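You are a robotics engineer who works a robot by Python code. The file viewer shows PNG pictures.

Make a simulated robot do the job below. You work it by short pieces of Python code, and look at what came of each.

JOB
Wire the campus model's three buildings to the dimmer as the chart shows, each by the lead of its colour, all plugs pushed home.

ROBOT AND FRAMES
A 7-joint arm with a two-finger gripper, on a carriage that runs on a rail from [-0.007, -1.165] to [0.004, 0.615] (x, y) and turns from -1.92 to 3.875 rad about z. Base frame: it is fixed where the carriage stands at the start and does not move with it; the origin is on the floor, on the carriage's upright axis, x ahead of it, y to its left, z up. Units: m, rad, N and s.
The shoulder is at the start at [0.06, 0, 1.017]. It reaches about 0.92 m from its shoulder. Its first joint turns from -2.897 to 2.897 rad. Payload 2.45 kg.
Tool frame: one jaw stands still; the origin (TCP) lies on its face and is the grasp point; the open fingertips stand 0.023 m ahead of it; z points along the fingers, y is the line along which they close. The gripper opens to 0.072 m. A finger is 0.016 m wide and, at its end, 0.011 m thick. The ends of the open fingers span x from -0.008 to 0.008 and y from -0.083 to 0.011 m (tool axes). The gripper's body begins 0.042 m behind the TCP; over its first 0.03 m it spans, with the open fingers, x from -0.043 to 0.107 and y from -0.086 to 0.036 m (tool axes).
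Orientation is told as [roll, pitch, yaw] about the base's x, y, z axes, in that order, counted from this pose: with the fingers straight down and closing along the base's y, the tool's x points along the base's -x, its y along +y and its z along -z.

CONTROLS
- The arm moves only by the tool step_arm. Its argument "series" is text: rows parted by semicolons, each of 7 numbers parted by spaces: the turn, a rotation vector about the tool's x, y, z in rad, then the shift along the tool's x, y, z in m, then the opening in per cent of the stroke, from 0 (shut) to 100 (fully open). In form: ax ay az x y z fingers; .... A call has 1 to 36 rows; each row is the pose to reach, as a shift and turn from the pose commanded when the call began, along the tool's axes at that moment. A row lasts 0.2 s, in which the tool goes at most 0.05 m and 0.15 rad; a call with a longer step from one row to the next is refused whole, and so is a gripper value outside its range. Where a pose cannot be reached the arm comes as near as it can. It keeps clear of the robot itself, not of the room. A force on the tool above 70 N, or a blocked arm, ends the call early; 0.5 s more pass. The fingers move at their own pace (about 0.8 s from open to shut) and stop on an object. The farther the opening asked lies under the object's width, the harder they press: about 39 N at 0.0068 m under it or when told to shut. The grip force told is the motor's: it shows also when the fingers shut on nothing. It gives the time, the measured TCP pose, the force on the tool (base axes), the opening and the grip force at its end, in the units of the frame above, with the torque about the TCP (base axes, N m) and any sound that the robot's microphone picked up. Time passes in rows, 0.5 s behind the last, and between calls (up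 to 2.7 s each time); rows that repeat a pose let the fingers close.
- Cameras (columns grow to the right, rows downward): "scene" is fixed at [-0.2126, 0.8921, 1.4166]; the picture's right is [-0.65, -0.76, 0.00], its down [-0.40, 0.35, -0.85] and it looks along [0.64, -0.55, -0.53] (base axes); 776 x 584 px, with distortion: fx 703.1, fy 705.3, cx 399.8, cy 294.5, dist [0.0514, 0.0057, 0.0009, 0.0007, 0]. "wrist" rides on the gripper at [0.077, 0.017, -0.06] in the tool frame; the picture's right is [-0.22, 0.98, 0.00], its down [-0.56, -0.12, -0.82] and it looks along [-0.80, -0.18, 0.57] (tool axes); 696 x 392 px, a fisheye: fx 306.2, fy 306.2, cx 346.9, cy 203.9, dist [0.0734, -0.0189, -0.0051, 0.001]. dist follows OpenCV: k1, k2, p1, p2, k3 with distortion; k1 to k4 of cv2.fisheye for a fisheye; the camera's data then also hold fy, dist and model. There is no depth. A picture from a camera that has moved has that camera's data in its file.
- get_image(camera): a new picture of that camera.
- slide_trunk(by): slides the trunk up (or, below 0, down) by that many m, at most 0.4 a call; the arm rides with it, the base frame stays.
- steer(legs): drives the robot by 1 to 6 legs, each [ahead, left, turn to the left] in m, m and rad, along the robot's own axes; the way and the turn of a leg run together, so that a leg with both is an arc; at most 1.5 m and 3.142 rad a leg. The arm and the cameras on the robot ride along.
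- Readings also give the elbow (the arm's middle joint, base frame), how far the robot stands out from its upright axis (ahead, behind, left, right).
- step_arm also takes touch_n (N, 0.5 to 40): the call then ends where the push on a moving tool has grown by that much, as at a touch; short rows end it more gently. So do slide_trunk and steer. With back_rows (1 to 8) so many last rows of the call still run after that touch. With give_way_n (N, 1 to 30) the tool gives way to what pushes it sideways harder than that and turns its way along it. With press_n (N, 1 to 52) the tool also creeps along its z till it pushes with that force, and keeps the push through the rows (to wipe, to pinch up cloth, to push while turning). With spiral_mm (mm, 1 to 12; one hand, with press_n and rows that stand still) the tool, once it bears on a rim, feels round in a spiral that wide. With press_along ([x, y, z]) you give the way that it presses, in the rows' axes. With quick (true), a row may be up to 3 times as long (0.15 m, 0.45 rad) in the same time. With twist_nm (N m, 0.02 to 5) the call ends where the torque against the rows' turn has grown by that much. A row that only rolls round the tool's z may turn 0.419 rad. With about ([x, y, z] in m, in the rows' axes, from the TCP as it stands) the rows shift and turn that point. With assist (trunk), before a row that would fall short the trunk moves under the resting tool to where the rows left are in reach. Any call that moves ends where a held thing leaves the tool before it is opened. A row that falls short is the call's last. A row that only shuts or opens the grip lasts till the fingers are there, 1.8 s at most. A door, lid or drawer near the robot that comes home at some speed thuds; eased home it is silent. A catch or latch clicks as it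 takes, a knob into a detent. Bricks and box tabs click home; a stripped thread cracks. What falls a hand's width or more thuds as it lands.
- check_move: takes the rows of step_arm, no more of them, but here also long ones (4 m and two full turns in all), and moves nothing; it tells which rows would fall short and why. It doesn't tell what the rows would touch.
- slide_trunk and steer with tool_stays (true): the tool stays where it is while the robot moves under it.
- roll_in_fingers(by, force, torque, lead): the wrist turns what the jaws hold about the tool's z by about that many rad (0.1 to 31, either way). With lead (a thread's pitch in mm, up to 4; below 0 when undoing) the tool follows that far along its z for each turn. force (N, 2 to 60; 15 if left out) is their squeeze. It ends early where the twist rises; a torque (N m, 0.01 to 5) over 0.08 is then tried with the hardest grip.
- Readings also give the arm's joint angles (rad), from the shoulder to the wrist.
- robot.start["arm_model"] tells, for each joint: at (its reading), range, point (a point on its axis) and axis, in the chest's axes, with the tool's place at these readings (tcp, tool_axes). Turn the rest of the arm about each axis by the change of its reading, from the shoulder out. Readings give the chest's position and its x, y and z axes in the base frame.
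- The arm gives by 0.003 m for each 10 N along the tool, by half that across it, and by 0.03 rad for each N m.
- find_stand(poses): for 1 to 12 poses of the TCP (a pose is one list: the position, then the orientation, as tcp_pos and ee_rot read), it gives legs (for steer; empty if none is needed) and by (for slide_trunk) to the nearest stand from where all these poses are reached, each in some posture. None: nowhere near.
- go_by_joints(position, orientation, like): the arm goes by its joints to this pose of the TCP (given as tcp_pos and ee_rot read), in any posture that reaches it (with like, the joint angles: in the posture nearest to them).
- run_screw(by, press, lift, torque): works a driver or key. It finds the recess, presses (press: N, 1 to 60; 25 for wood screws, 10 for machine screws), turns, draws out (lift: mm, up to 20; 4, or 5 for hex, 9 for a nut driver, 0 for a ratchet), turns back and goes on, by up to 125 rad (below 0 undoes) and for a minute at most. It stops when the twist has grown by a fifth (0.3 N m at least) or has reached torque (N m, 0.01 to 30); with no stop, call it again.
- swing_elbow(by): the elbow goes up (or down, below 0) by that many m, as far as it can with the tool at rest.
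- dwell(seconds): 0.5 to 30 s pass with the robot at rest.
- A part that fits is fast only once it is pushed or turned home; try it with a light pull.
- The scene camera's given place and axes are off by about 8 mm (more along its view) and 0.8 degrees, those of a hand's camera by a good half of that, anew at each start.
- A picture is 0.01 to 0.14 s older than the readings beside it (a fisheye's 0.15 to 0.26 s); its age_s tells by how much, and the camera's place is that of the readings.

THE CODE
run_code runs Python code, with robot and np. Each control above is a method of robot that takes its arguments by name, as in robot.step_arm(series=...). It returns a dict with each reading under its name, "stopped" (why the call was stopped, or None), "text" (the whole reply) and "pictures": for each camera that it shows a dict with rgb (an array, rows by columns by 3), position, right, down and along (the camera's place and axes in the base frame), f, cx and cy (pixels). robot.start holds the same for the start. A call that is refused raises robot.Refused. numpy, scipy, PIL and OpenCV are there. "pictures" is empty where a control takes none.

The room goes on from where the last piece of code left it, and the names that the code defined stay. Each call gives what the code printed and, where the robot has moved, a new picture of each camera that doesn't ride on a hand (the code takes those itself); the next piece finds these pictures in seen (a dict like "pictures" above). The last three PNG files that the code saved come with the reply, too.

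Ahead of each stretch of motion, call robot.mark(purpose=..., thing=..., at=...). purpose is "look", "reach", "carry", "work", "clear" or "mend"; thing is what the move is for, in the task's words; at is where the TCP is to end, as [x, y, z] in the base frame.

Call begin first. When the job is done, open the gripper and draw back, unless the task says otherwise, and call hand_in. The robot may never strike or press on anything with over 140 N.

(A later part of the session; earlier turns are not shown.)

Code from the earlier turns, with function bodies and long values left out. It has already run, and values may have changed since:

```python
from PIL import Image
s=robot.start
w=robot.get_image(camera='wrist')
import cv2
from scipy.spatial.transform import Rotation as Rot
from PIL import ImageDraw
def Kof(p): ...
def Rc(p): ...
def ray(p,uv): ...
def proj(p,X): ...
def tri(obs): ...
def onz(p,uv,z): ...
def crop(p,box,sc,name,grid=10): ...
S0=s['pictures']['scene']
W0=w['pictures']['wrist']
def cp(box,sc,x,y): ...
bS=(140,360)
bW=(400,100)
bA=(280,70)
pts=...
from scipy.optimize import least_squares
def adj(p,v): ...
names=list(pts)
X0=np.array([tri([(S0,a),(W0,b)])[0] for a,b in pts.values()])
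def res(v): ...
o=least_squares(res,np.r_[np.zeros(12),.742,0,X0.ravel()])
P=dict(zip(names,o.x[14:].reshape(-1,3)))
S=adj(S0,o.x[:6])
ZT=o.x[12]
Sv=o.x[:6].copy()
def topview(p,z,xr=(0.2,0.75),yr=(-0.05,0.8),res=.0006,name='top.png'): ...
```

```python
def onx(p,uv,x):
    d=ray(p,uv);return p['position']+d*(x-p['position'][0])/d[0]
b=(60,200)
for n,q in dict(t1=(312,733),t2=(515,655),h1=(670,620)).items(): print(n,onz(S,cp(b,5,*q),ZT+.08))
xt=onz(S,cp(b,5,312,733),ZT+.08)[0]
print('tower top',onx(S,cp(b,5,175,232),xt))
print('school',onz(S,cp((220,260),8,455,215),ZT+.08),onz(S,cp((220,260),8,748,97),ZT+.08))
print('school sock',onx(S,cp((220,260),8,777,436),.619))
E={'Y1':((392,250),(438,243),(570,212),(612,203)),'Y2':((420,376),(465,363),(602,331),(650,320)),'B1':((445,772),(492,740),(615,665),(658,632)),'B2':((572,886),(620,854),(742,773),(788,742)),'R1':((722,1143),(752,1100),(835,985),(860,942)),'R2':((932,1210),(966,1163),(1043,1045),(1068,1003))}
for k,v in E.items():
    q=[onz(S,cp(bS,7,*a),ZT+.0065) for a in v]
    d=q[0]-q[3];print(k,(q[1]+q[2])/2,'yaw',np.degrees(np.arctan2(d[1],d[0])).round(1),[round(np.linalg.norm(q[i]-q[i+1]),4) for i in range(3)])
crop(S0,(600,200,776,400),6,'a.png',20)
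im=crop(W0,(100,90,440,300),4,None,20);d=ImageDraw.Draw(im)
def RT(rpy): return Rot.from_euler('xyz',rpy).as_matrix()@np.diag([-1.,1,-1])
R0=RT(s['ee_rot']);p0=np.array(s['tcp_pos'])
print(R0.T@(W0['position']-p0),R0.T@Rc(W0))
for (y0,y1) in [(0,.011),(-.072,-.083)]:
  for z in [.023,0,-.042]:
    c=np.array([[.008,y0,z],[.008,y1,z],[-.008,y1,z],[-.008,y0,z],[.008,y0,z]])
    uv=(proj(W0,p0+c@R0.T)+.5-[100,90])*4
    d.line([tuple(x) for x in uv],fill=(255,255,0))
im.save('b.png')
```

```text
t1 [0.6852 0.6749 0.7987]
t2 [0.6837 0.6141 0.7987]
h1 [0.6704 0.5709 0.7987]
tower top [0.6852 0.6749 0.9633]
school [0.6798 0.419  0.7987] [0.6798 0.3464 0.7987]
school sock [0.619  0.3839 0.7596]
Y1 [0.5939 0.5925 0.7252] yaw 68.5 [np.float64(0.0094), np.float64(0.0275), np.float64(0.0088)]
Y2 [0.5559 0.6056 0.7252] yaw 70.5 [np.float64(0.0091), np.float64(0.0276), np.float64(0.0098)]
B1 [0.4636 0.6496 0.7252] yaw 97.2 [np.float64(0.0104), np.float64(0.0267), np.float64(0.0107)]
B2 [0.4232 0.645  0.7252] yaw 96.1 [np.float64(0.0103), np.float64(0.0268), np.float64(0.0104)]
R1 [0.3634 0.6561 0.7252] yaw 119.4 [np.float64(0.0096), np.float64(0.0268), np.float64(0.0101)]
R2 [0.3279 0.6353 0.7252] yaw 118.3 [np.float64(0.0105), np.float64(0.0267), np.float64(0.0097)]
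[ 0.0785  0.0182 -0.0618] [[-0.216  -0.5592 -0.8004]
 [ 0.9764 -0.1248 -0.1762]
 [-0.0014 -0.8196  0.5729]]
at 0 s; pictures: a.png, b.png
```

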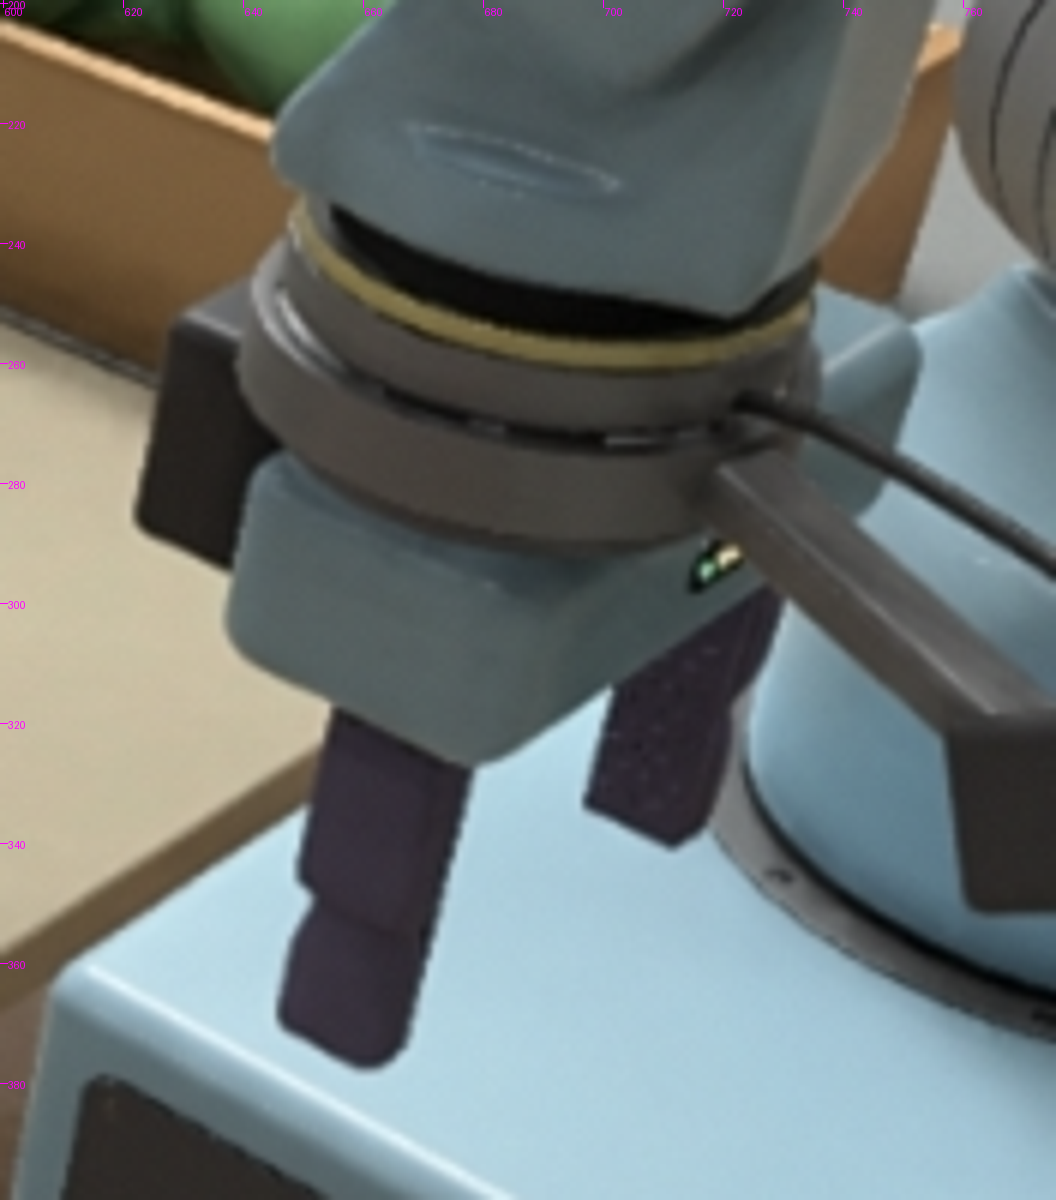

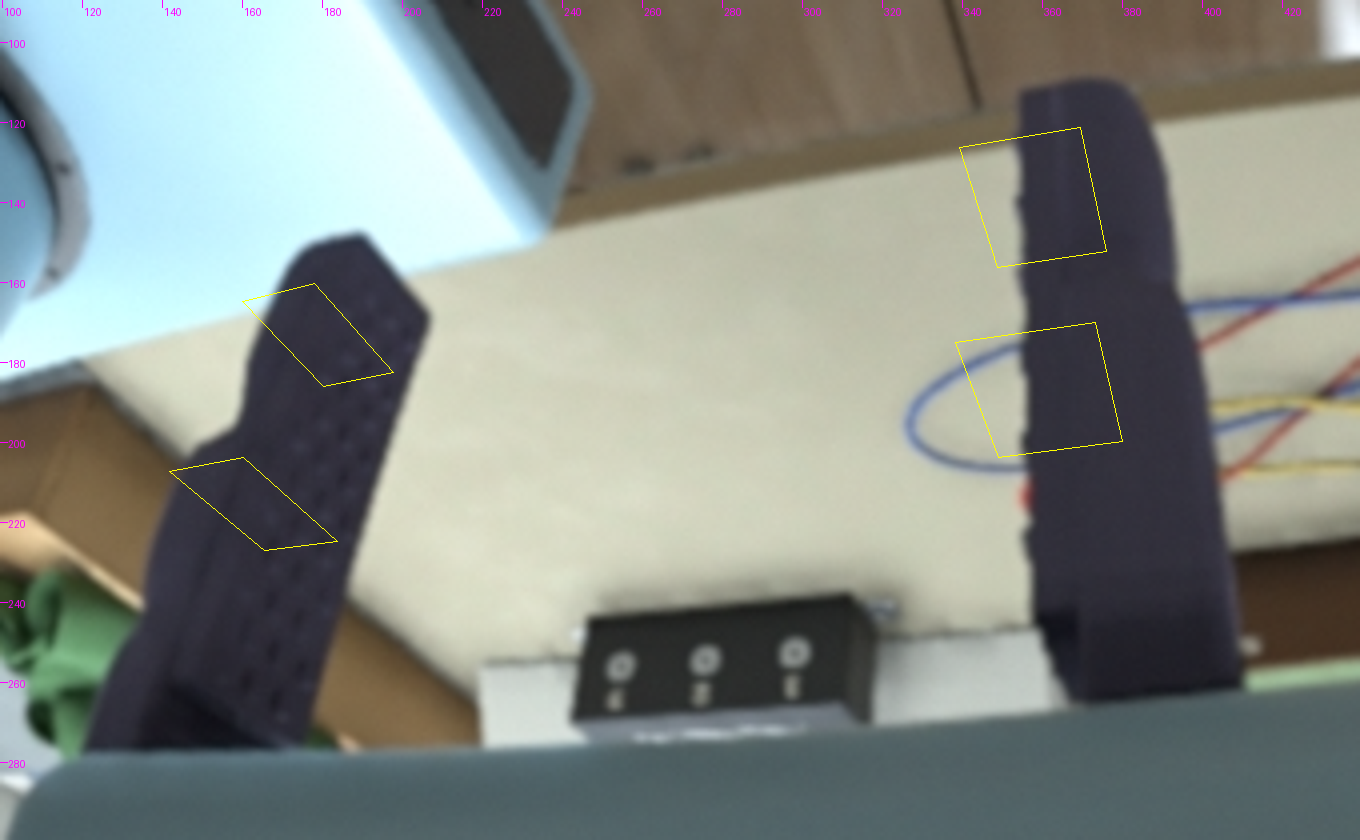

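```python
poses=[[.328,.635,.742,0,0,2.06],[.423,.645,.742,0,0,1.68],[.556,.605,.742,0,0,1.23],[.605,.652,.777,0,0,0],[.605,.007,.777,0,0,0],[.605,.39,.777,0,0,0],[.57,.65,.85,0,0,0]]
print(robot.find_stand(poses=poses)['text'])
AM=s['arm_model']
def fk(q,chest=np.array([0,0,1.0169]),allj=False):
    R=np.eye(3);t=np.zeros(3);J=[]
    for i in range(7):
        a=np.array(AM['axis'][i]);a/=np.linalg.norm(a);c=np.array(AM['point'][i])
        J.append(R@c+t+chest)
        Ri=Rot.from_rotvec(a*(q[i]-AM['at'][i])).as_matrix()
        t=R@(c-Ri@c)+t;R=R@Ri
    T=R@np.array(AM['tcp'])+t+chest;Rt=R@np.array(AM['tool_axes']).T
    return (T,Rt,np.array(J)) if allj else (T,Rt)
def ik(p,R,q0,chest):
    f=lambda q:np.r_[fk(q,chest)[0]-p,.3*Rot.from_matrix(fk(q,chest)[1]@R.T).as_rotvec(),.002*(q-q0)]
    rg=np.array(AM['range']);o=least_squares(f,np.clip(q0,rg[:,0]+1e-3,rg[:,1]-1e-3),bounds=(rg[:,0],rg[:,1]));return o.x,np.linalg.norm(o.fun[:6])
for cy in [0,.3]:
  print(cy)
  for P_ in poses:
    b_=np.arctan2(P_[1]-cy,P_[0]-.06)
    q,e=ik(np.array(P_[:3]),RT(P_[3:]),np.array([-b_,.8,0,1.5,0,.8,b_-P_[5]]),np.array([0,cy,1.0169]));print(q.round(2),round(e,4),fk(q,np.array([0,cy,1.0169]),True)[2][3])
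```

```text
legs: [[0.0023, 0.3689, 0.0]]
by: 0.0
0
[-1.19  1.32 -0.06  0.87 -0.24  1.12 -1.22] 0.0001 [0.2106 0.3735 1.08  ]
[-1.08  1.6  -0.18  0.22 -0.27  1.56 -1.1 ] 0.0102 [0.2583 0.3527 0.9667]
[-0.9   1.6  -0.18  0.21 -0.25  1.49 -0.8 ] 0.0462 [0.3165 0.313  0.9677]
[-0.89  1.55 -0.16  0.21 -0.24  1.43  0.44] 0.1011 [0.3207 0.3119 0.9868]
[-0.02  0.95 -0.01  1.68 -0.14  0.6  -0.15] 0.0 [0.4123 0.006  1.222 ]
[-0.64  1.2  -0.04  1.04 -0.23  1.06  0.31] 0.0 [0.3753 0.2328 1.1291]
[-0.92  1.46 -0.19  0.21 -0.28  1.59  0.41] 0.079 [0.3116 0.3207 1.0237]
0.3
[-0.9   0.9  -0.    2.09 -0.04  0.17 -1.21] 0.0 [0.2739 0.5673 1.2383]
[-0.76  0.97 -0.    1.83 -0.09  0.4  -1.03] 0.0 [0.3175 0.5455 1.216 ]
[-0.56  1.08 -0.01  1.5  -0.15  0.66 -0.86] 0.0 [0.3785 0.4985 1.176 ]
[-0.59  1.14 -0.03  1.18 -0.21  0.96  0.29] 0.0 [0.3807 0.5131 1.1508]
[ 0.48  1.08 -0.02  1.34 -0.19  0.84 -0.73] 0.0 [0.3923 0.1256 1.176 ]
[-0.17  0.96 -0.01  1.65 -0.14  0.62 -0.01] 0.0 [0.4095 0.3594 1.2182]
[-0.62  0.95 -0.03  1.36 -0.23  0.97  0.32] 0.0 [0.3486 0.503  1.2211]
at 0 s; pictures: scene
```

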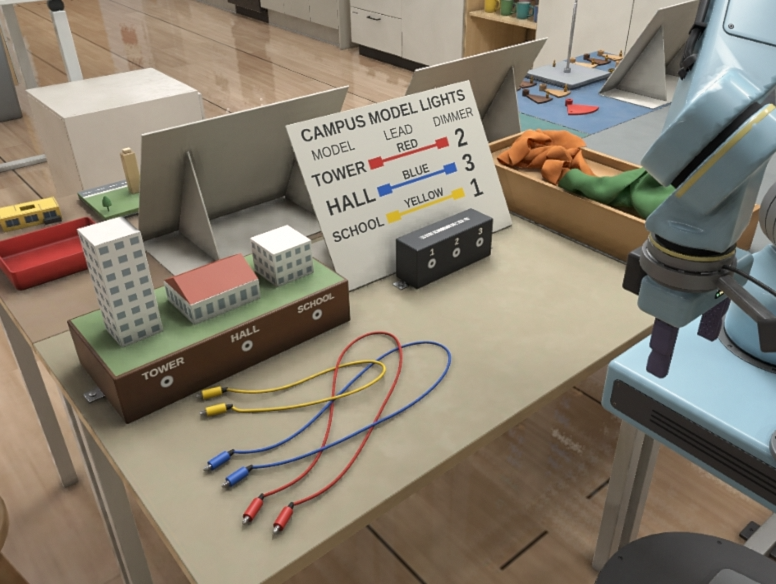

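```python
state={}
LOG=[]
def upd(r):
    state['r']=r;state['p']=np.array(r['tcp_pos']);state['R']=RT(r['ee_rot']);LOG.append(r['text']);return r
def show(r):
    print(r['text'])
VIEWS={}
def wpic(name):
    p=robot.get_image(camera='wrist')['pictures']['wrist'];p['tcp']=state['p'].copy();p['Rt']=state['R'].copy();p['w']=state['r']['gripper_width'];VIEWS[name]=p;return p
def spic(name):
    p=robot.get_image(camera='scene')['pictures']['scene'];p['tcp']=state['p'].copy();p['Rt']=state['R'].copy();VIEWS[name]=p;return p
def full(p,name='w.png',sc=2): return crop(p,(0,0,p['rgb'].shape[1],p['rgb'].shape[0]),sc,name,50)
W0['tcp']=p0;W0['Rt']=R0;W0['w']=.072;VIEWS['w0']=W0
robot.mark(purpose='reach',thing="blue lead's first plug",at=[.417,.644,.743])
r=upd(robot.steer(legs=[[0,.30,0]]));show(r)
p=wpic('w1');full(p)
print(p['Rt'].T@(p['position']-p['tcp']),p['Rt'].T@Rc(p))
```

```text
t: 2.2
tcp_pos: [0.0318, 0.6925, 1.0367]
ee_rot: [0.0, 0.001, 0.001]
force: [1.0, 1.1, 0.6]
torque: [0.04, -0.03, 0.0]
gripper_width: 0.072
gripper_force: 0.2
joint angles: [-0.848, 0.337, 0.972, 2.084, -0.639, 1.047, 1.74]
elbow: [0.1428, 0.4395, 1.3964]
trunk travel left (down, up): [-0.5, 0.09]
robot x, y, heading: [-0.0025, 0.3006, 0.003]
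stands out: [0.218, 0.228, 0.525, 1.677]
chest position: [0.0017, 0.3017, 1.0169]
chest axes: [[1.0, 0.0015, -0.0001], [-0.0015, 1.0, 0.0001], [0.0001, -0.0001, 1.0]]
[ 0.0787  0.0168 -0.0614] [[-0.2185 -0.5578 -0.8007]
 [ 0.9758 -0.1261 -0.1784]
 [-0.0015 -0.8203  0.5719]]
at 2 s; pictures: scene, w.png
```

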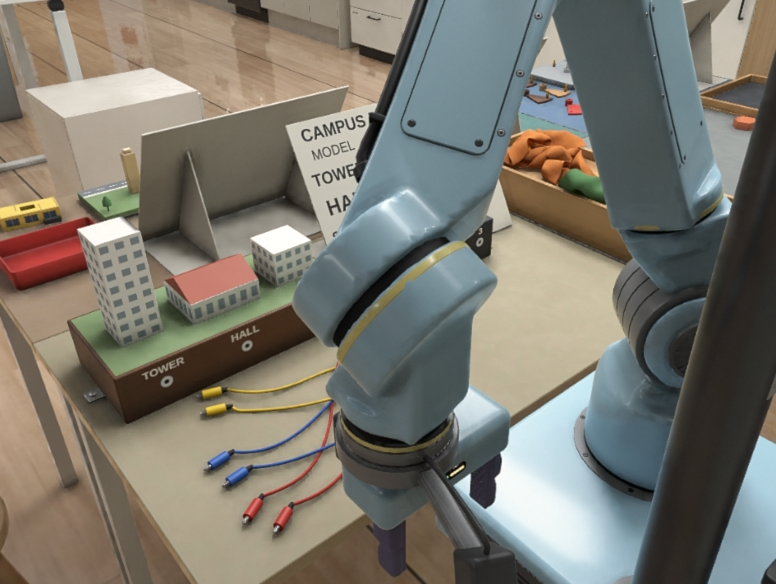

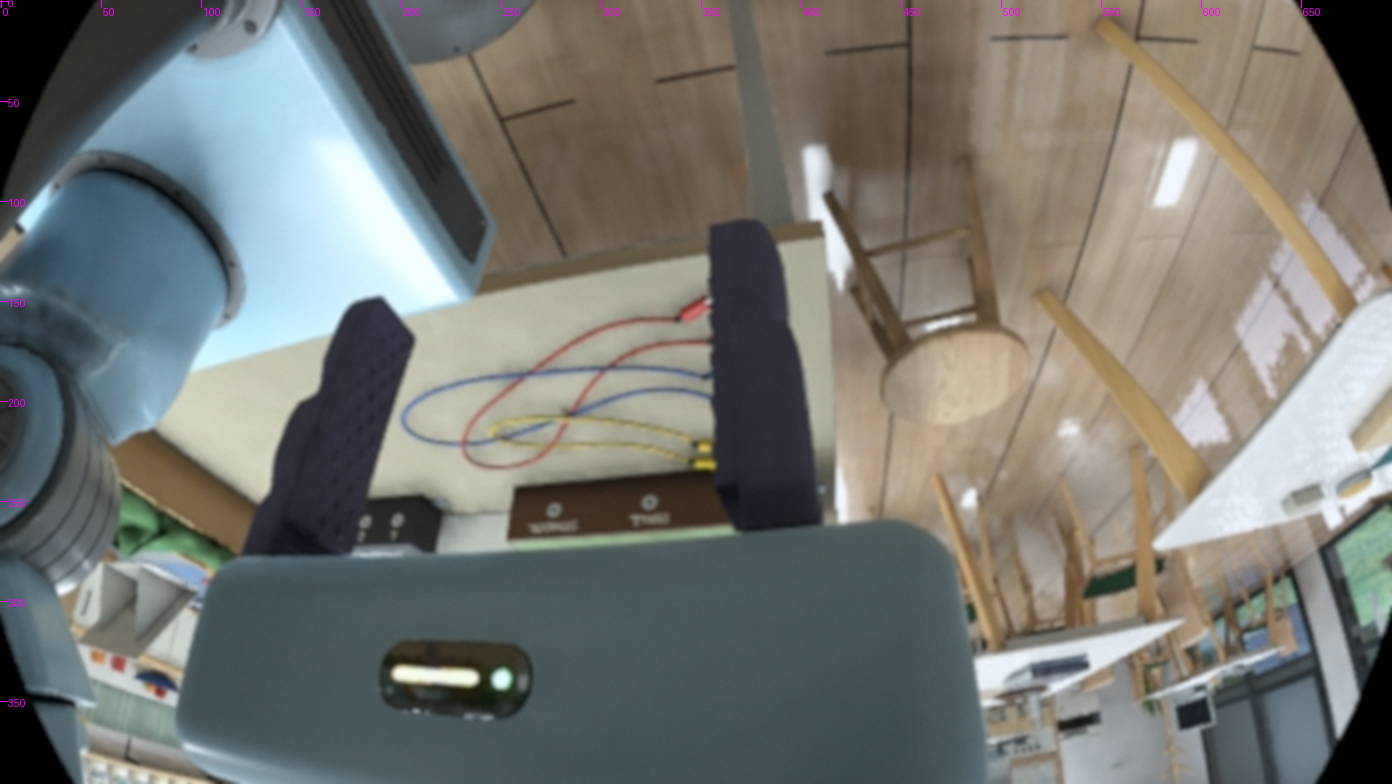

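```python
from scipy.interpolate import PchipInterpolator, CubicSpline
def RY(yaw,pitch=0,roll=0):
    # yaw about z (deg); pitch>0 leans the hand back (camera side down); roll>0 leans it toward the fixed jaw
    return Rot.from_euler('z',yaw,degrees=True).as_matrix()@Rot.from_euler('y',-pitch,degrees=True).as_matrix()@Rot.from_euler('x',-roll,degrees=True).as_matrix()@np.diag([-1.,1,-1])
def pct(w): return float(np.clip(w/.072*100,0,100))
def rows_for(wps,v=.04,wv=.12,nmin=2,p0=None,R0=None,w0=None,tail=0):
    # wps: list of (pos,R,width); smooth path through them with eased ends
    p0=state['p'] if p0 is None else p0;R0=state['R'] if R0 is None else R0
    w0=state.get('w',.072) if w0 is None else w0
    K=[np.r_[0,0,0,0,0,0,pct(w0)]]
    for p,R,w in wps: K.append(np.r_[Rot.from_matrix(R0.T@R).as_rotvec(),R0.T@(np.array(p)-p0),pct(w)])
    K=np.array(K);d=np.diff(K,axis=0)
    L=np.maximum(np.maximum(np.linalg.norm(d[:,:3],axis=1)/wv,np.linalg.norm(d[:,3:6],axis=1)/v),1e-3)
    u=np.r_[0,np.cumsum(L)]
    # interpolate the position in base axes, so that heights don't overshoot
    KB=K.copy();KB[:,3:6]=K[:,3:6]@R0.T
    f=PchipInterpolator(u,KB,axis=0) if len(K)>2 else (lambda t:KB[0]+np.outer(t/u[-1],KB[1]-KB[0]))
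    n=max(nmin,int(np.ceil(u[-1]))+1)
    while True:
        t=(np.arange(n)+.5)/n;ra=min(.5,2.5/n)
        sp=np.minimum(1,np.minimum(t,1-t)/ra);c=np.cumsum(sp)/sp.sum()
        Q=f(c*u[-1]);Q[:,3:6]=Q[:,3:6]@R0
        dd=np.diff(np.r_[K[:1],Q],axis=0)
        if np.linalg.norm(dd[:,:3],axis=1).max()<=min(.145,wv*1.2) and np.linalg.norm(dd[:,3:6],axis=1).max()<=min(.049,v*1.2): break
        n+=1
    Q[:,6]=np.clip(Q[:,6],0,100)
    return np.r_[Q,np.repeat(Q[-1:],tail,0)]
def ser(Q): return '; '.join(' '.join('%.5f'%x for x in q) for q in Q)
def go(wps,check=True,v=.04,wv=.12,nmin=2,tail=0,**kw):
    Q=rows_for(wps,v,wv,nmin,tail=tail)
    r=upd(robot.step_arm(series=ser(Q),**kw));state['w']=wps[-1][2]
    print('rows',len(Q),'err',(state['p']-np.array(wps[-1][0])).round(4),Rot.from_matrix(state['R']@wps[-1][1].T).as_rotvec().round(4),'stopped',r['stopped']);return r
def chk(wps,**kw): print(robot.check_move(series=ser(rows_for(wps,**kw)))['text'])
state['w']=.072
A=([.33,.645,.875],RY(50),.072)
chk([A,([.417,.644,.79],RY(96),.03),([.417,.644,.743],RY(96),.03)])
```

```text
every row is in reach
at 2 s; pictures: scene
```

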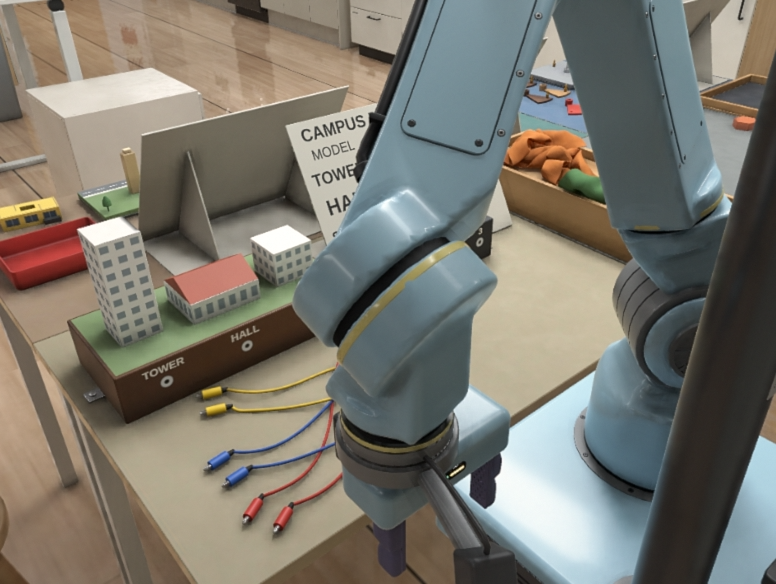

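```python
robot.mark(purpose='reach',thing="blue lead's first plug",at=[.417,.644,.743])
r=go([([.32,.635,.87],RY(55),.06)]);show(r)
p=wpic('w2');full(p);spic('s2')
print(p['Rt'].T@(p['position']-p['tcp']),p['Rt'].T@Rc(p))
```

```text
rows 10 err [-0.0002 -0.0003  0.0008] [ 0.0012  0.0052 -0.0029] stopped None
t: 4.6
tcp_pos: [0.3198, 0.6347, 0.8708]
ee_rot: [0.005, 0.002, 0.957]
force: [-0.1, 0.5, -0.1]
torque: [0.02, 0.01, -0.01]
gripper_width: 0.0608
gripper_force: 0.0
joint angles: [-0.319, 0.742, 0.784, 2.142, -1.108, 0.745, 0.609]
elbow: [0.3347, 0.4195, 1.2973]
joints allow a turn about the tool's z of: [5.585, -3.665]
trunk travel left (down, up): [-0.5, 0.09]
robot x, y, heading: [0.0016, 0.3032, 0.001]
stands out: [0.41, 0.228, 0.524, 1.677]
chest position: [0.0011, 0.3021, 1.0166]
chest axes: [[1.0, 0.0015, 0.0], [-0.0015, 1.0, 0.0], [0.0, 0.0, 1.0]]
[ 0.0777  0.0174 -0.0612] [[-0.2187 -0.5576 -0.8008]
 [ 0.9758 -0.1237 -0.1803]
 [ 0.0015 -0.8209  0.5711]]
at 5 s; pictures: scene, w.png
```

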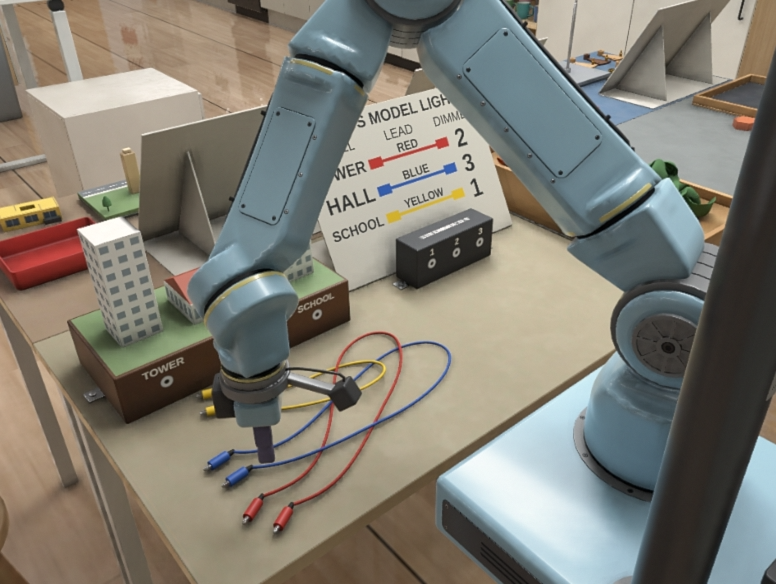

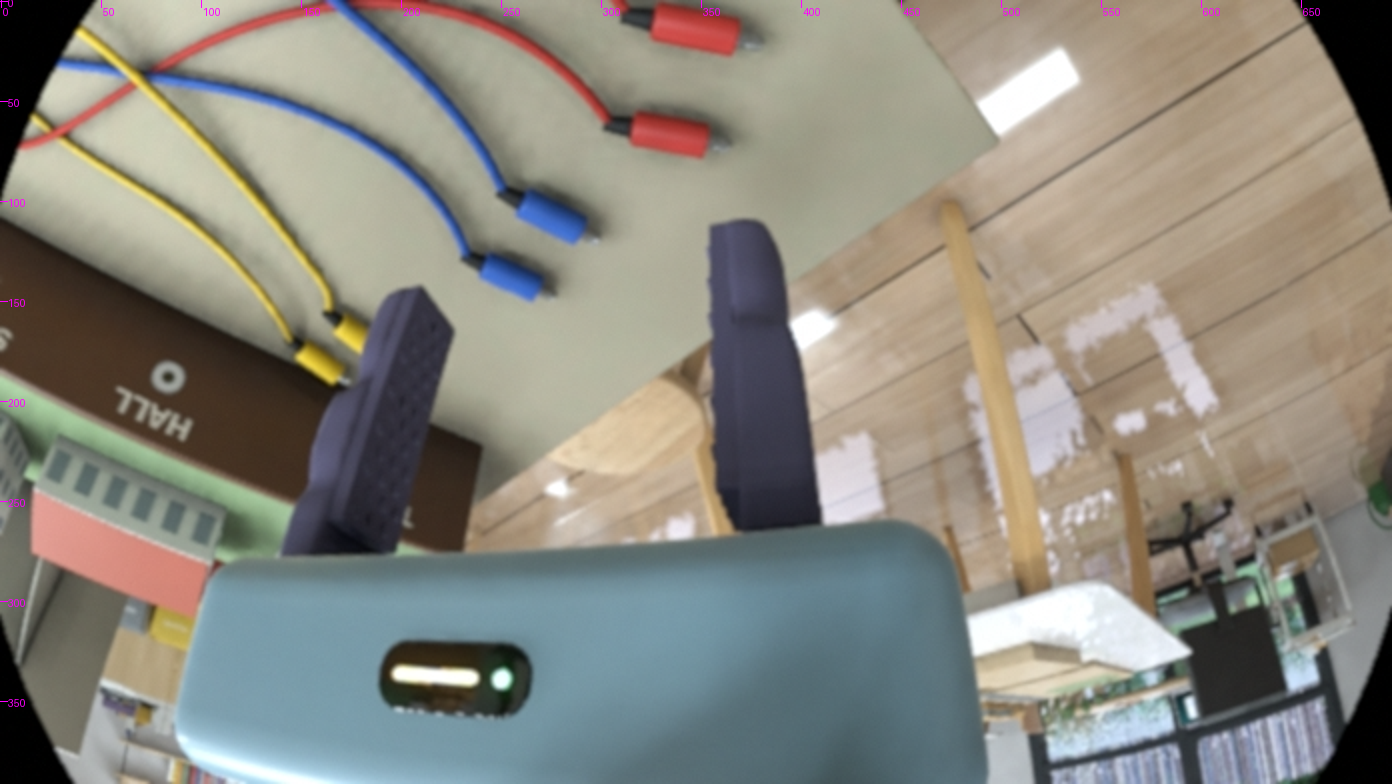

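```python
from scipy import ndimage as ndi
def colmask(rgb,c):
    a=rgb.astype(float);R,G,B=a[...,0],a[...,1],a[...,2];t=a.sum(2)+30
    if c=='B': return (B-R)/t
    if c=='R': return (R-np.maximum(G,B))/t
    if c=='Y': return (np.minimum(R,G)-B)/t
def blob(p,uv,c,rad,op):
    up=4;x0,y0=int(uv[0]-rad),int(uv[1]-rad)
    sub=np.array(Image.fromarray(p['rgb']).crop((x0,y0,x0+2*rad,y0+2*rad)).resize((2*rad*up,)*2,Image.BICUBIC))
    m=colmask(sub,c);hi=np.percentile(m,97);lo=np.median(m);mk=(m>(hi*.45+lo*.55)).astype('u1')
    k=int(op*up)|1;mk=cv2.morphologyEx(mk,cv2.MORPH_OPEN,cv2.getStructuringElement(cv2.MORPH_ELLIPSE,(k,k)))
    lab,n=ndi.label(mk);cs=np.array(ndi.center_of_mass(mk,lab,range(1,n+1)))[:,::-1]
    cs=(cs+.5)/up-.5+[x0,y0];return cs[np.argmin(np.linalg.norm(cs-uv,axis=1))]
def ring(p,uv,rad):
    up=4;uv=np.array(uv,float)
    x0,y0=int(uv[0]-rad),int(uv[1]-rad)
    g=np.array(Image.fromarray(p['rgb']).crop((x0,y0,x0+2*rad,y0+2*rad)).resize((2*rad*up,)*2,Image.BICUBIC)).astype(float)[...,1:].mean(2)
    lo=np.percentile(g,20);hi=np.percentile(g,97);mk=ndi.binary_fill_holes(g>(lo+hi)/2)
    lab,n=ndi.label(mk);cs=np.array(ndi.center_of_mass(mk,lab,range(1,n+1)))[:,::-1]
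    cs=(cs+.5)/up-.5+[x0,y0];return cs[np.argmin(np.linalg.norm(cs-uv,axis=1))]
VIEWS['S']=S0
OBS=[]
for k,(a,b) in pts.items():
    if k in('tower','hall','d1','d2','d3'): a2,b2=ring(S0,a,11),ring(W0,b,8);sg=.3
    elif k[0] in 'YBR': a2,b2=blob(S0,np.array(a),k[0],20,6),blob(W0,np.array(b),k[0],14,3.5);sg=.5
    else: a2,b2=a,b;sg=.8
    print(k,np.array(a2)-a,np.array(b2)-b)
    OBS+=[('S',k,a2,sg),('w0',k,b2,sg)]
OBS.append(('S','school',ring(S0,cp((220,260),8,777,436),11),.3))
w1=VIEWS['w1'];w2=VIEWS['w2']
for k,uv in dict(hall=(324.5,251),school=(277,255),d1=(198.5,260)).items(): OBS.append(('w1',k,ring(w1,uv,7),.4))
OBS.append(('w2','hall',ring(w2,(83.5,188),14),.4))
for k,uv in dict(B1=(255,138),B2=(276,108),R1=(335,67),R2=(348,14),Y1=(160,181)).items(): OBS.append(('w2',k,blob(w2,np.array(uv,float),k[0],32,8),.6))
print(OBS[-9:])
crop(w2,(170,90,410,230),6,'a.png');crop(w1,(160,90,430,280),5,'b.png')
crop(VIEWS['s2'],(200,360,370,480),8,'c.png')
```

```text
tower [ 0.0764 -0.0726] [0.0807 0.0969]
hall [0.077  0.0181] [0.0097 0.0666]
d1 [0.1353 0.0063] [0.0418 0.0078]
d2 [0.0291 0.1038] [0.1052 0.0761]
d3 [0.1668 0.095 ] [-0.0538  0.2012]
Y1 [-0.002 -0.069] [0.1243 0.6259]
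Y2 [0.226  0.3157] [-0.3096 -0.1622]
B1 [ 0.9943 -0.5951] [-0.4488 -0.1143]
B2 [ 0.9811 -0.3053] [-0.4919  0.4075]
R1 [ 1.1236 -1.0004] [-0.1946 -0.0401]
R2 [ 1.0381 -1.1284] [-0.2433 -0.0257]
mcorner [0. 0.] [0. 0.]
mcorner_top [0. 0.] [0. 0.]
dcorner [0. 0.] [0. 0.]
dcorner_top [0. 0.] [0. 0.]
dcorner2 [0. 0.] [0. 0.]
dcorner2_top [0. 0.] [0. 0.]
[('w1', 'hall', array([324.3   , 250.8038]), 0.4), ('w1', 'school', array([276.5908, 254.7152]), 0.4), ('w1', 'd1', array([198.2426, 259.743 ]), 0.4), ('w2', 'hall', array([ 83.6204, 188.2021]), 0.4), ('w2', 'B1', array([254.8461, 137.7678]), 0.6), ('w2', 'B2', array([275.1207, 107.7457]), 0.6), ('w2', 'R1', array([334.1722,  66.5661]), 0.6), ('w2', 'R2', array([346.8587,  13.8901]), 0.6), ('w2', 'Y1', array([158.8136, 181.5466]), 0.6)]
at 5 s; pictures: a.png, b.png, c.png
```

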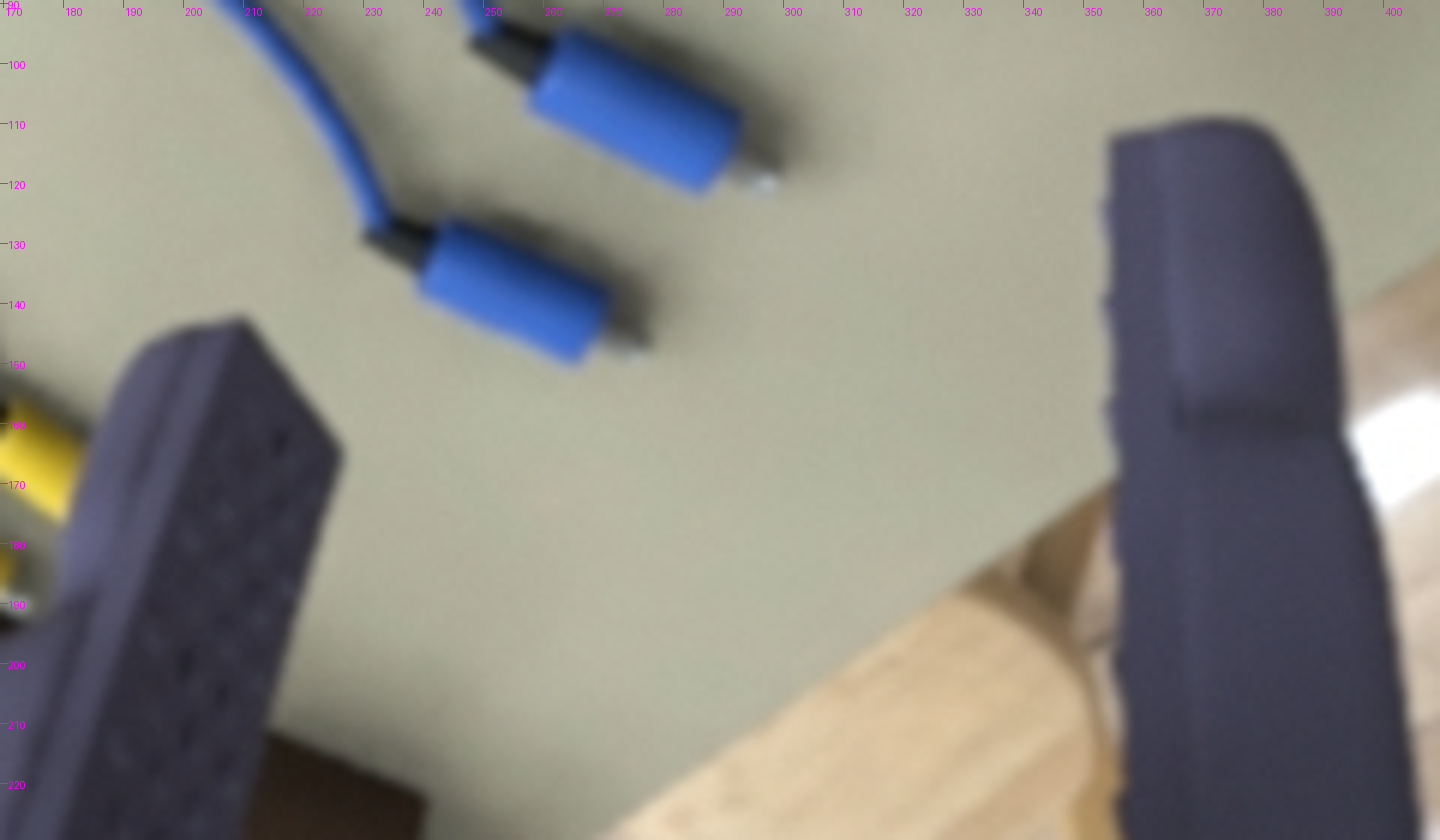

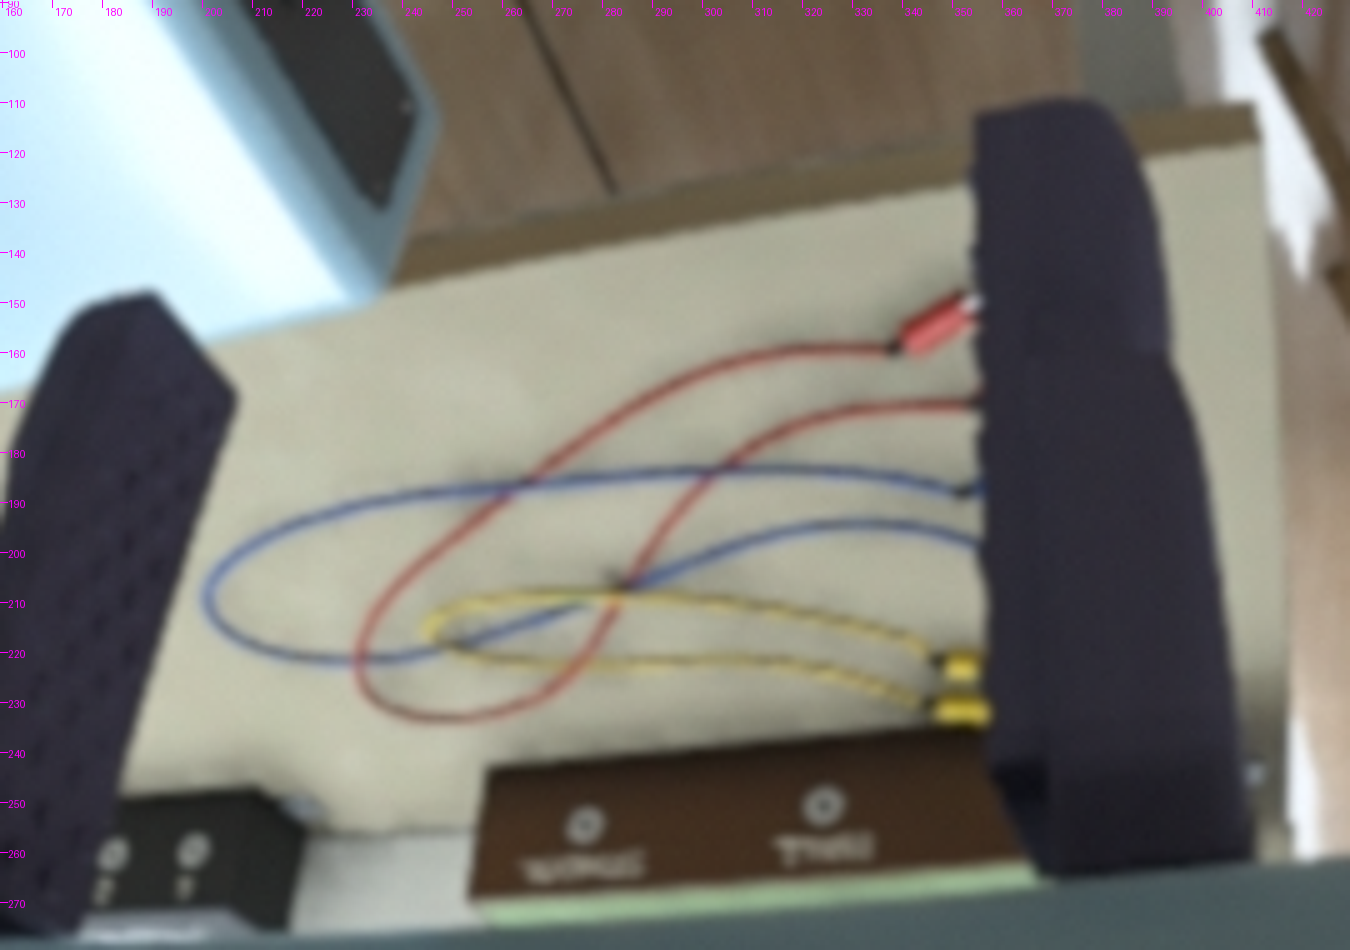

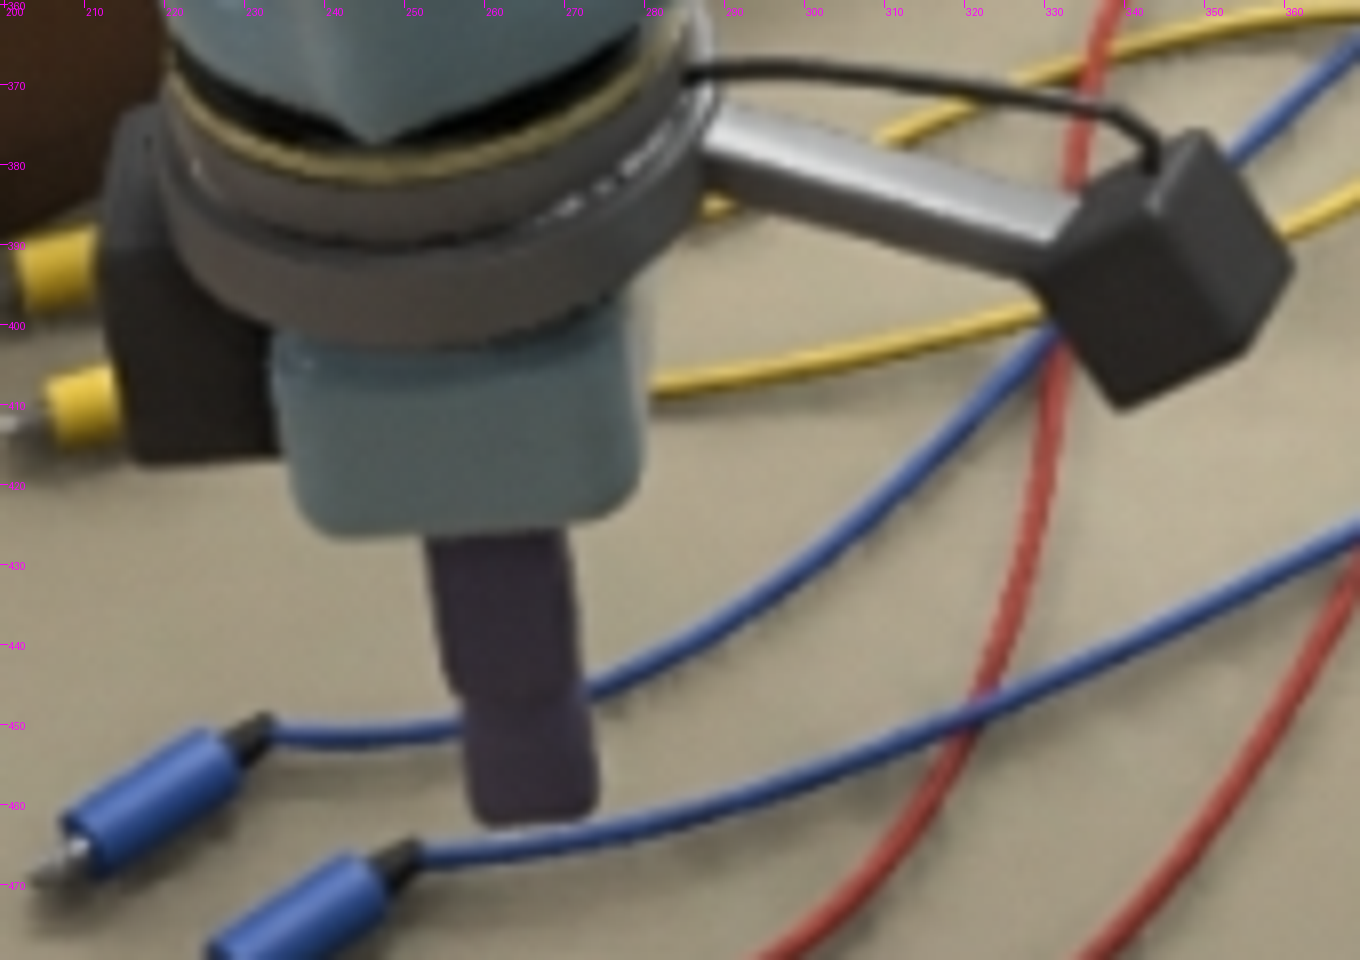

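```python
# blobs in the scene picture are biased where the dark end face shows: keep the hand-picked centres there
OBS=[(v,k,(pts[k][0] if (v=='S' and k[0] in 'YBR') else uv),(0.8 if (v=='S' and k[0] in 'YBR') else sg)) for v,k,uv,sg in OBS]
b=(160,90)
OBS+=[('w1','mcorner2',cp(b,5,487,768),.8),('S','mcorner2',cp((220,260),8,1042,482),.8),('w1','mcorner2_top',cp(b,5,469,900),.8),('S','mcorner2_top',cp((220,260),8,1022,163),.8),('w1','dcorner',cp(b,5,255,788),.8)]
OBS+=[('w2','mcorner',cp((170,90),6,430,802),.8)]
b=(170,90)
FOBS=[((.008,0,.023),cp(b,6,1108,136)),((.008,-.0608,.023),cp(b,6,243,314)),((-.008,-.0608,.023),cp(b,6,346,455)),((.008,-.072,.023),cp((160,90),5,155,289)),((-.008,-.072,.023),cp((160,90),5,239,397))]
# tool points seen by the scene camera: (view, tool point, uv)
TOBS=[('w0',(-.008,-.072,.023),cp((600,200),6,583,803)),('w0',(.008,-.072,.023),cp((600,200),6,673,850))]
Mp=np.array([.0783,.0175,-.0615]);MR=Rot.from_matrix([VIEWS[k]['Rt'].T@Rc(VIEWS[k]) for k in('w0','w1','w2')]).mean().as_matrix()
def toolpose(p):
    R2=Rc(p)@MR.T;R=Rot.from_matrix([R2,p['Rt']]).mean().as_matrix()
    return (p['position']-R2@Mp+p['tcp'])/2,R
def camof(p,he,dv=np.zeros(6)):
    t,R=toolpose(p) if 'tp' not in p else p['tp'];p['tp']=(t,R)
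    R=Rot.from_rotvec(dv[3:]).as_matrix()@R;t=t+dv[:3]
    q=dict(p);q['position']=t+R@(Mp+he[:3]);q['right'],q['down'],q['along']=(R@Rot.from_rotvec(he[3:]).as_matrix()@MR).T;q['t']=t;q['R']=R;return q
def toolcam(he):
    q=dict(W0);q['position']=Mp+he[:3];q['right'],q['down'],q['along']=(Rot.from_rotvec(he[3:]).as_matrix()@MR).T;return q
P['school']=np.array([.619,.384,.7594]);P['mcorner2']=np.array([.62,.32,.719]);P['mcorner2_top']=np.array([.62,.32,.799])
SOCK=['tower','hall','school','d1','d2','d3']
def BA(verbose=True):
    global HE,SV,ZT,S,DV,TC,FT
    vs=sorted({v for v,_,_,_ in OBS if v!='S'}|{v for v,_,_ in TOBS});ks=sorted({k for _,k,_,_ in OBS})
    def un(x):
        return x[:6],x[6:12],x[12],x[13:16],dict(zip(vs,x[16:16+6*len(vs)].reshape(-1,6))),dict(zip(ks,x[16+6*len(vs):].reshape(-1,3)))
    def res(x,det=False):
        he,sv,zt,ft,dv,D=un(x);C={v:camof(VIEWS[v],he,dv[v]) for v in vs};C['S']=adj(S0,sv);T=toolcam(he)
        r=[]
        for v in C:
            ob=[o_ for o_ in OBS if o_[0]==v]
            if not ob: continue
            e=proj(C[v],np.array([D[o_[1]] for o_ in ob]))-np.array([o_[2] for o_ in ob])
            r.append(e/np.array([o_[3] for o_ in ob])[:,None])
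            if det: print(v,{o_[1]:tuple(ee.round(1).tolist()) for o_,ee in zip(ob,e)})
        FP=np.array([np.array(a)+[np.sign(a[0])*ft[0],ft[1] if a[1]<0 else 0,ft[2]] for a,_ in FOBS])
        e=proj(T,FP)-np.array([b for _,b in FOBS]);r.append(e/.7)
        if det: print('fing',e.round(1).tolist())
        for v,a,uv in TOBS:
            e=proj(C['S'],C[v]['t']+C[v]['R']@np.array(a))-uv;r.append(e/1.)
            if det: print('T',v,e)
        r+=[he[:3]/.004,he[3:]/.007,sv[:3]/.007,sv[3:]/.01,ft/.0005]
        for v in vs: r+=[dv[v][:3]/.0005,dv[v][3:]/.0018]
        r.append([(D[k][2]-zt-.0065)/.0007 for k in ks if k[0] in 'YBR'])
        r.append([(D[k][2]-zt)/.001 for k in ['mcorner','mcorner2','dcorner','dcorner2']])
        r.append([(D[a][2]-D[b][2])/.0002 for a,b in[('tower','hall'),('hall','school'),('d1','d2'),('d2','d3')]])
        r.append((D['tower']+D['school']-2*D['hall'])/.0003);r.append((D['d1']+D['d3']-2*D['d2'])/.0003)
        for k in ['mcorner','mcorner2','dcorner','dcorner2']: r.append((D[k][:2]-D[k+'_top'][:2])/.0005)
        for k,i,val,sg in EXTRA: r.append([(D[k][i]-val)/sg])
        return np.concatenate([np.ravel(a) for a in r])
    x0=np.r_[HE,SV,ZT,0,0,0,np.concatenate([DV.get(v,np.zeros(6)) for v in vs]),np.concatenate([P[k] for k in ks])]
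    o=least_squares(res,x0,loss='soft_l1',f_scale=2,x_scale=.001)
    HE,SV,ZT,FT,DV,D=un(o.x);P.update(D);S=adj(S0,SV);TC=toolcam(HE)
    sd=un(np.sqrt(np.diag(np.linalg.inv(o.jac.T@o.jac))))
    if verbose: res(o.x,True)
    print('cost',o.cost,'HE',HE,'sd',sd[0],'SV',SV,'ZT',ZT,sd[2],'FT',FT)
    for k in ks:
        if 'corner' not in k: print(k,D[k],sd[5][k])
HE=np.zeros(6);SV=Sv.copy();DV={};EXTRA=[]
BA()
```

```text
w0 {'tower': (-0.1, 0.0), 'hall': (0.0, 0.1), 'd1': (-0.0, 0.0), 'd2': (-0.0, -0.0), 'd3': (0.0, -0.0), 'Y1': (-0.4, -1.0), 'Y2': (0.1, -0.0), 'B1': (0.0, 0.0), 'B2': (0.0, -0.1), 'R1': (0.4, 0.2), 'R2': (0.2, 0.1), 'mcorner': (-0.4, 0.2), 'mcorner_top': (0.0, -0.2), 'dcorner': (-0.2, 0.2), 'dcorner_top': (0.3, 0.4), 'dcorner2': (-0.3, 0.1), 'dcorner2_top': (-0.4, 0.5)}
w1 {'hall': (0.2, -0.1), 'school': (0.1, 0.0), 'd1': (-0.1, 0.1), 'mcorner2': (0.0, -0.3), 'mcorner2_top': (-0.5, 0.2), 'dcorner': (0.1, -0.4)}
w2 {'hall': (0.1, -0.0), 'B1': (0.1, 0.1), 'B2': (0.0, 0.1), 'R1': (-0.1, -0.1), 'R2': (-0.0, -0.1), 'Y1': (0.2, 0.1), 'mcorner': (-0.7, -0.4)}
S {'tower': (0.0, 0.1), 'hall': (0.1, -0.0), 'd1': (-0.0, 0.1), 'd2': (0.0, -0.0), 'd3': (0.0, -0.0), 'Y1': (-0.2, -0.9), 'Y2': (0.1, -0.2), 'B1': (0.3, -0.3), 'B2': (0.2, -0.1), 'R1': (0.1, -0.1), 'R2': (-0.1, -0.1), 'mcorner': (0.6, 0.7), 'mcorner_top': (-1.4, 0.2), 'dcorner': (-0.0, -0.2), 'dcorner_top': (0.2, 0.3), 'dcorner2': (-0.4, 0.2), 'dcorner2_top': (-0.0, 0.4), 'school': (0.1, -0.0), 'mcorner2': (-0.3, -0.2), 'mcorner2_top': (-0.0, 0.2)}
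fing [[-0.3, 0.1], [0.4, 0.1], [0.4, -0.3], [-0.9, -0.1], [0.2, 0.2]]
T w0 [-0.7006  0.0954]
T w0 [0.5226 0.0101]
cost 19.969017823017985 HE [-0.0011 -0.005  -0.0049 -0.0006 -0.0046 -0.0035] sd [0.0006 0.0004 0.0009 0.0024 0.0023 0.0025] SV [ 0.0182 -0.0133 -0.0092  0.0144  0.0042  0.005 ] ZT 0.7381819946007155 0.0016464353127883418 FT [-0.0005 -0.0002  0.0001]
B1 [0.4488 0.6403 0.7445] [0.0017 0.0011 0.0017]
B2 [0.4099 0.6364 0.7446] [0.0014 0.001  0.0017]
R1 [0.3523 0.6476 0.7445] [0.0011 0.001  0.0017]
R2 [0.3179 0.6281 0.7445] [0.001  0.0008 0.0017]
Y1 [0.5748 0.585  0.7449] [0.0026 0.0013 0.0018]
Y2 [0.5371 0.5978 0.7446] [0.0024 0.0014 0.0018]
d1 [0.593  0.1399 0.7777] [0.0041 0.0023 0.0023]
d2 [0.5926 0.0797 0.7777] [0.0043 0.0025 0.0023]
d3 [0.5922 0.0194 0.7777] [0.0046 0.0029 0.0023]
hall [0.5949 0.5109 0.7787] [0.0025 0.0011 0.0017]
school [0.594  0.3856 0.7787] [0.0029 0.0013 0.0017]
tower [0.5959 0.6361 0.7787] [0.0023 0.0013 0.0017]
at 5 s; pictures: none, as the robot has not moved
```

```python
def grasp_pos(c,yaw,gap=.002,back=.002,r=.0063,zt=None,clr=.001):
    R=RY(yaw);p=np.array(c,float)+R[:,1]*(r+gap)+R[:,0]*back;p[2]=(ZT if zt is None else zt)+.023+clr;return p
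g=grasp_pos(P['B2'],96);print(g)
robot.mark(purpose='reach',thing="blue lead's first plug",at=g.tolist())
r=go([(g+[0,0,.035],RY(96),.026)]);show(r)
p=wpic('w3');full(p);spic('s3')
crop(p,(230,0,470,200),5,'a.png');crop(VIEWS['s3'],(170,390,320,550),7,'c.png')
```

```text
[0.4018 0.6336 0.7622]
rows 8 err [ 0.0009 -0.0011  0.0002] [-0.0032 -0.0074  0.0015] stopped None
t: 7.0
tcp_pos: [0.4027, 0.6325, 0.7974]
ee_rot: [-0.007, 0.004, 1.677]
force: [-1.1, -0.1, 0.4]
torque: [0.01, -0.05, -0.01]
gripper_width: 0.0259
gripper_force: 0.2
joint angles: [-0.253, 0.976, 0.731, 1.951, -1.3, 0.789, -0.178]
elbow: [0.3959, 0.4168, 1.2222]
joints allow a turn about the tool's z of: [5.411, -2.793]
trunk travel left (down, up): [-0.5, 0.09]
robot x, y, heading: [0.0015, 0.3032, 0.001]
stands out: [0.485, 0.228, 0.524, 1.677]
chest position: [0.0011, 0.3021, 1.0165]
chest axes: [[1.0, 0.0015, 0.0], [-0.0015, 1.0, 0.0], [0.0, 0.0, 1.0]]
at 7 s; pictures: scene, w.png, a.png, c.png
```

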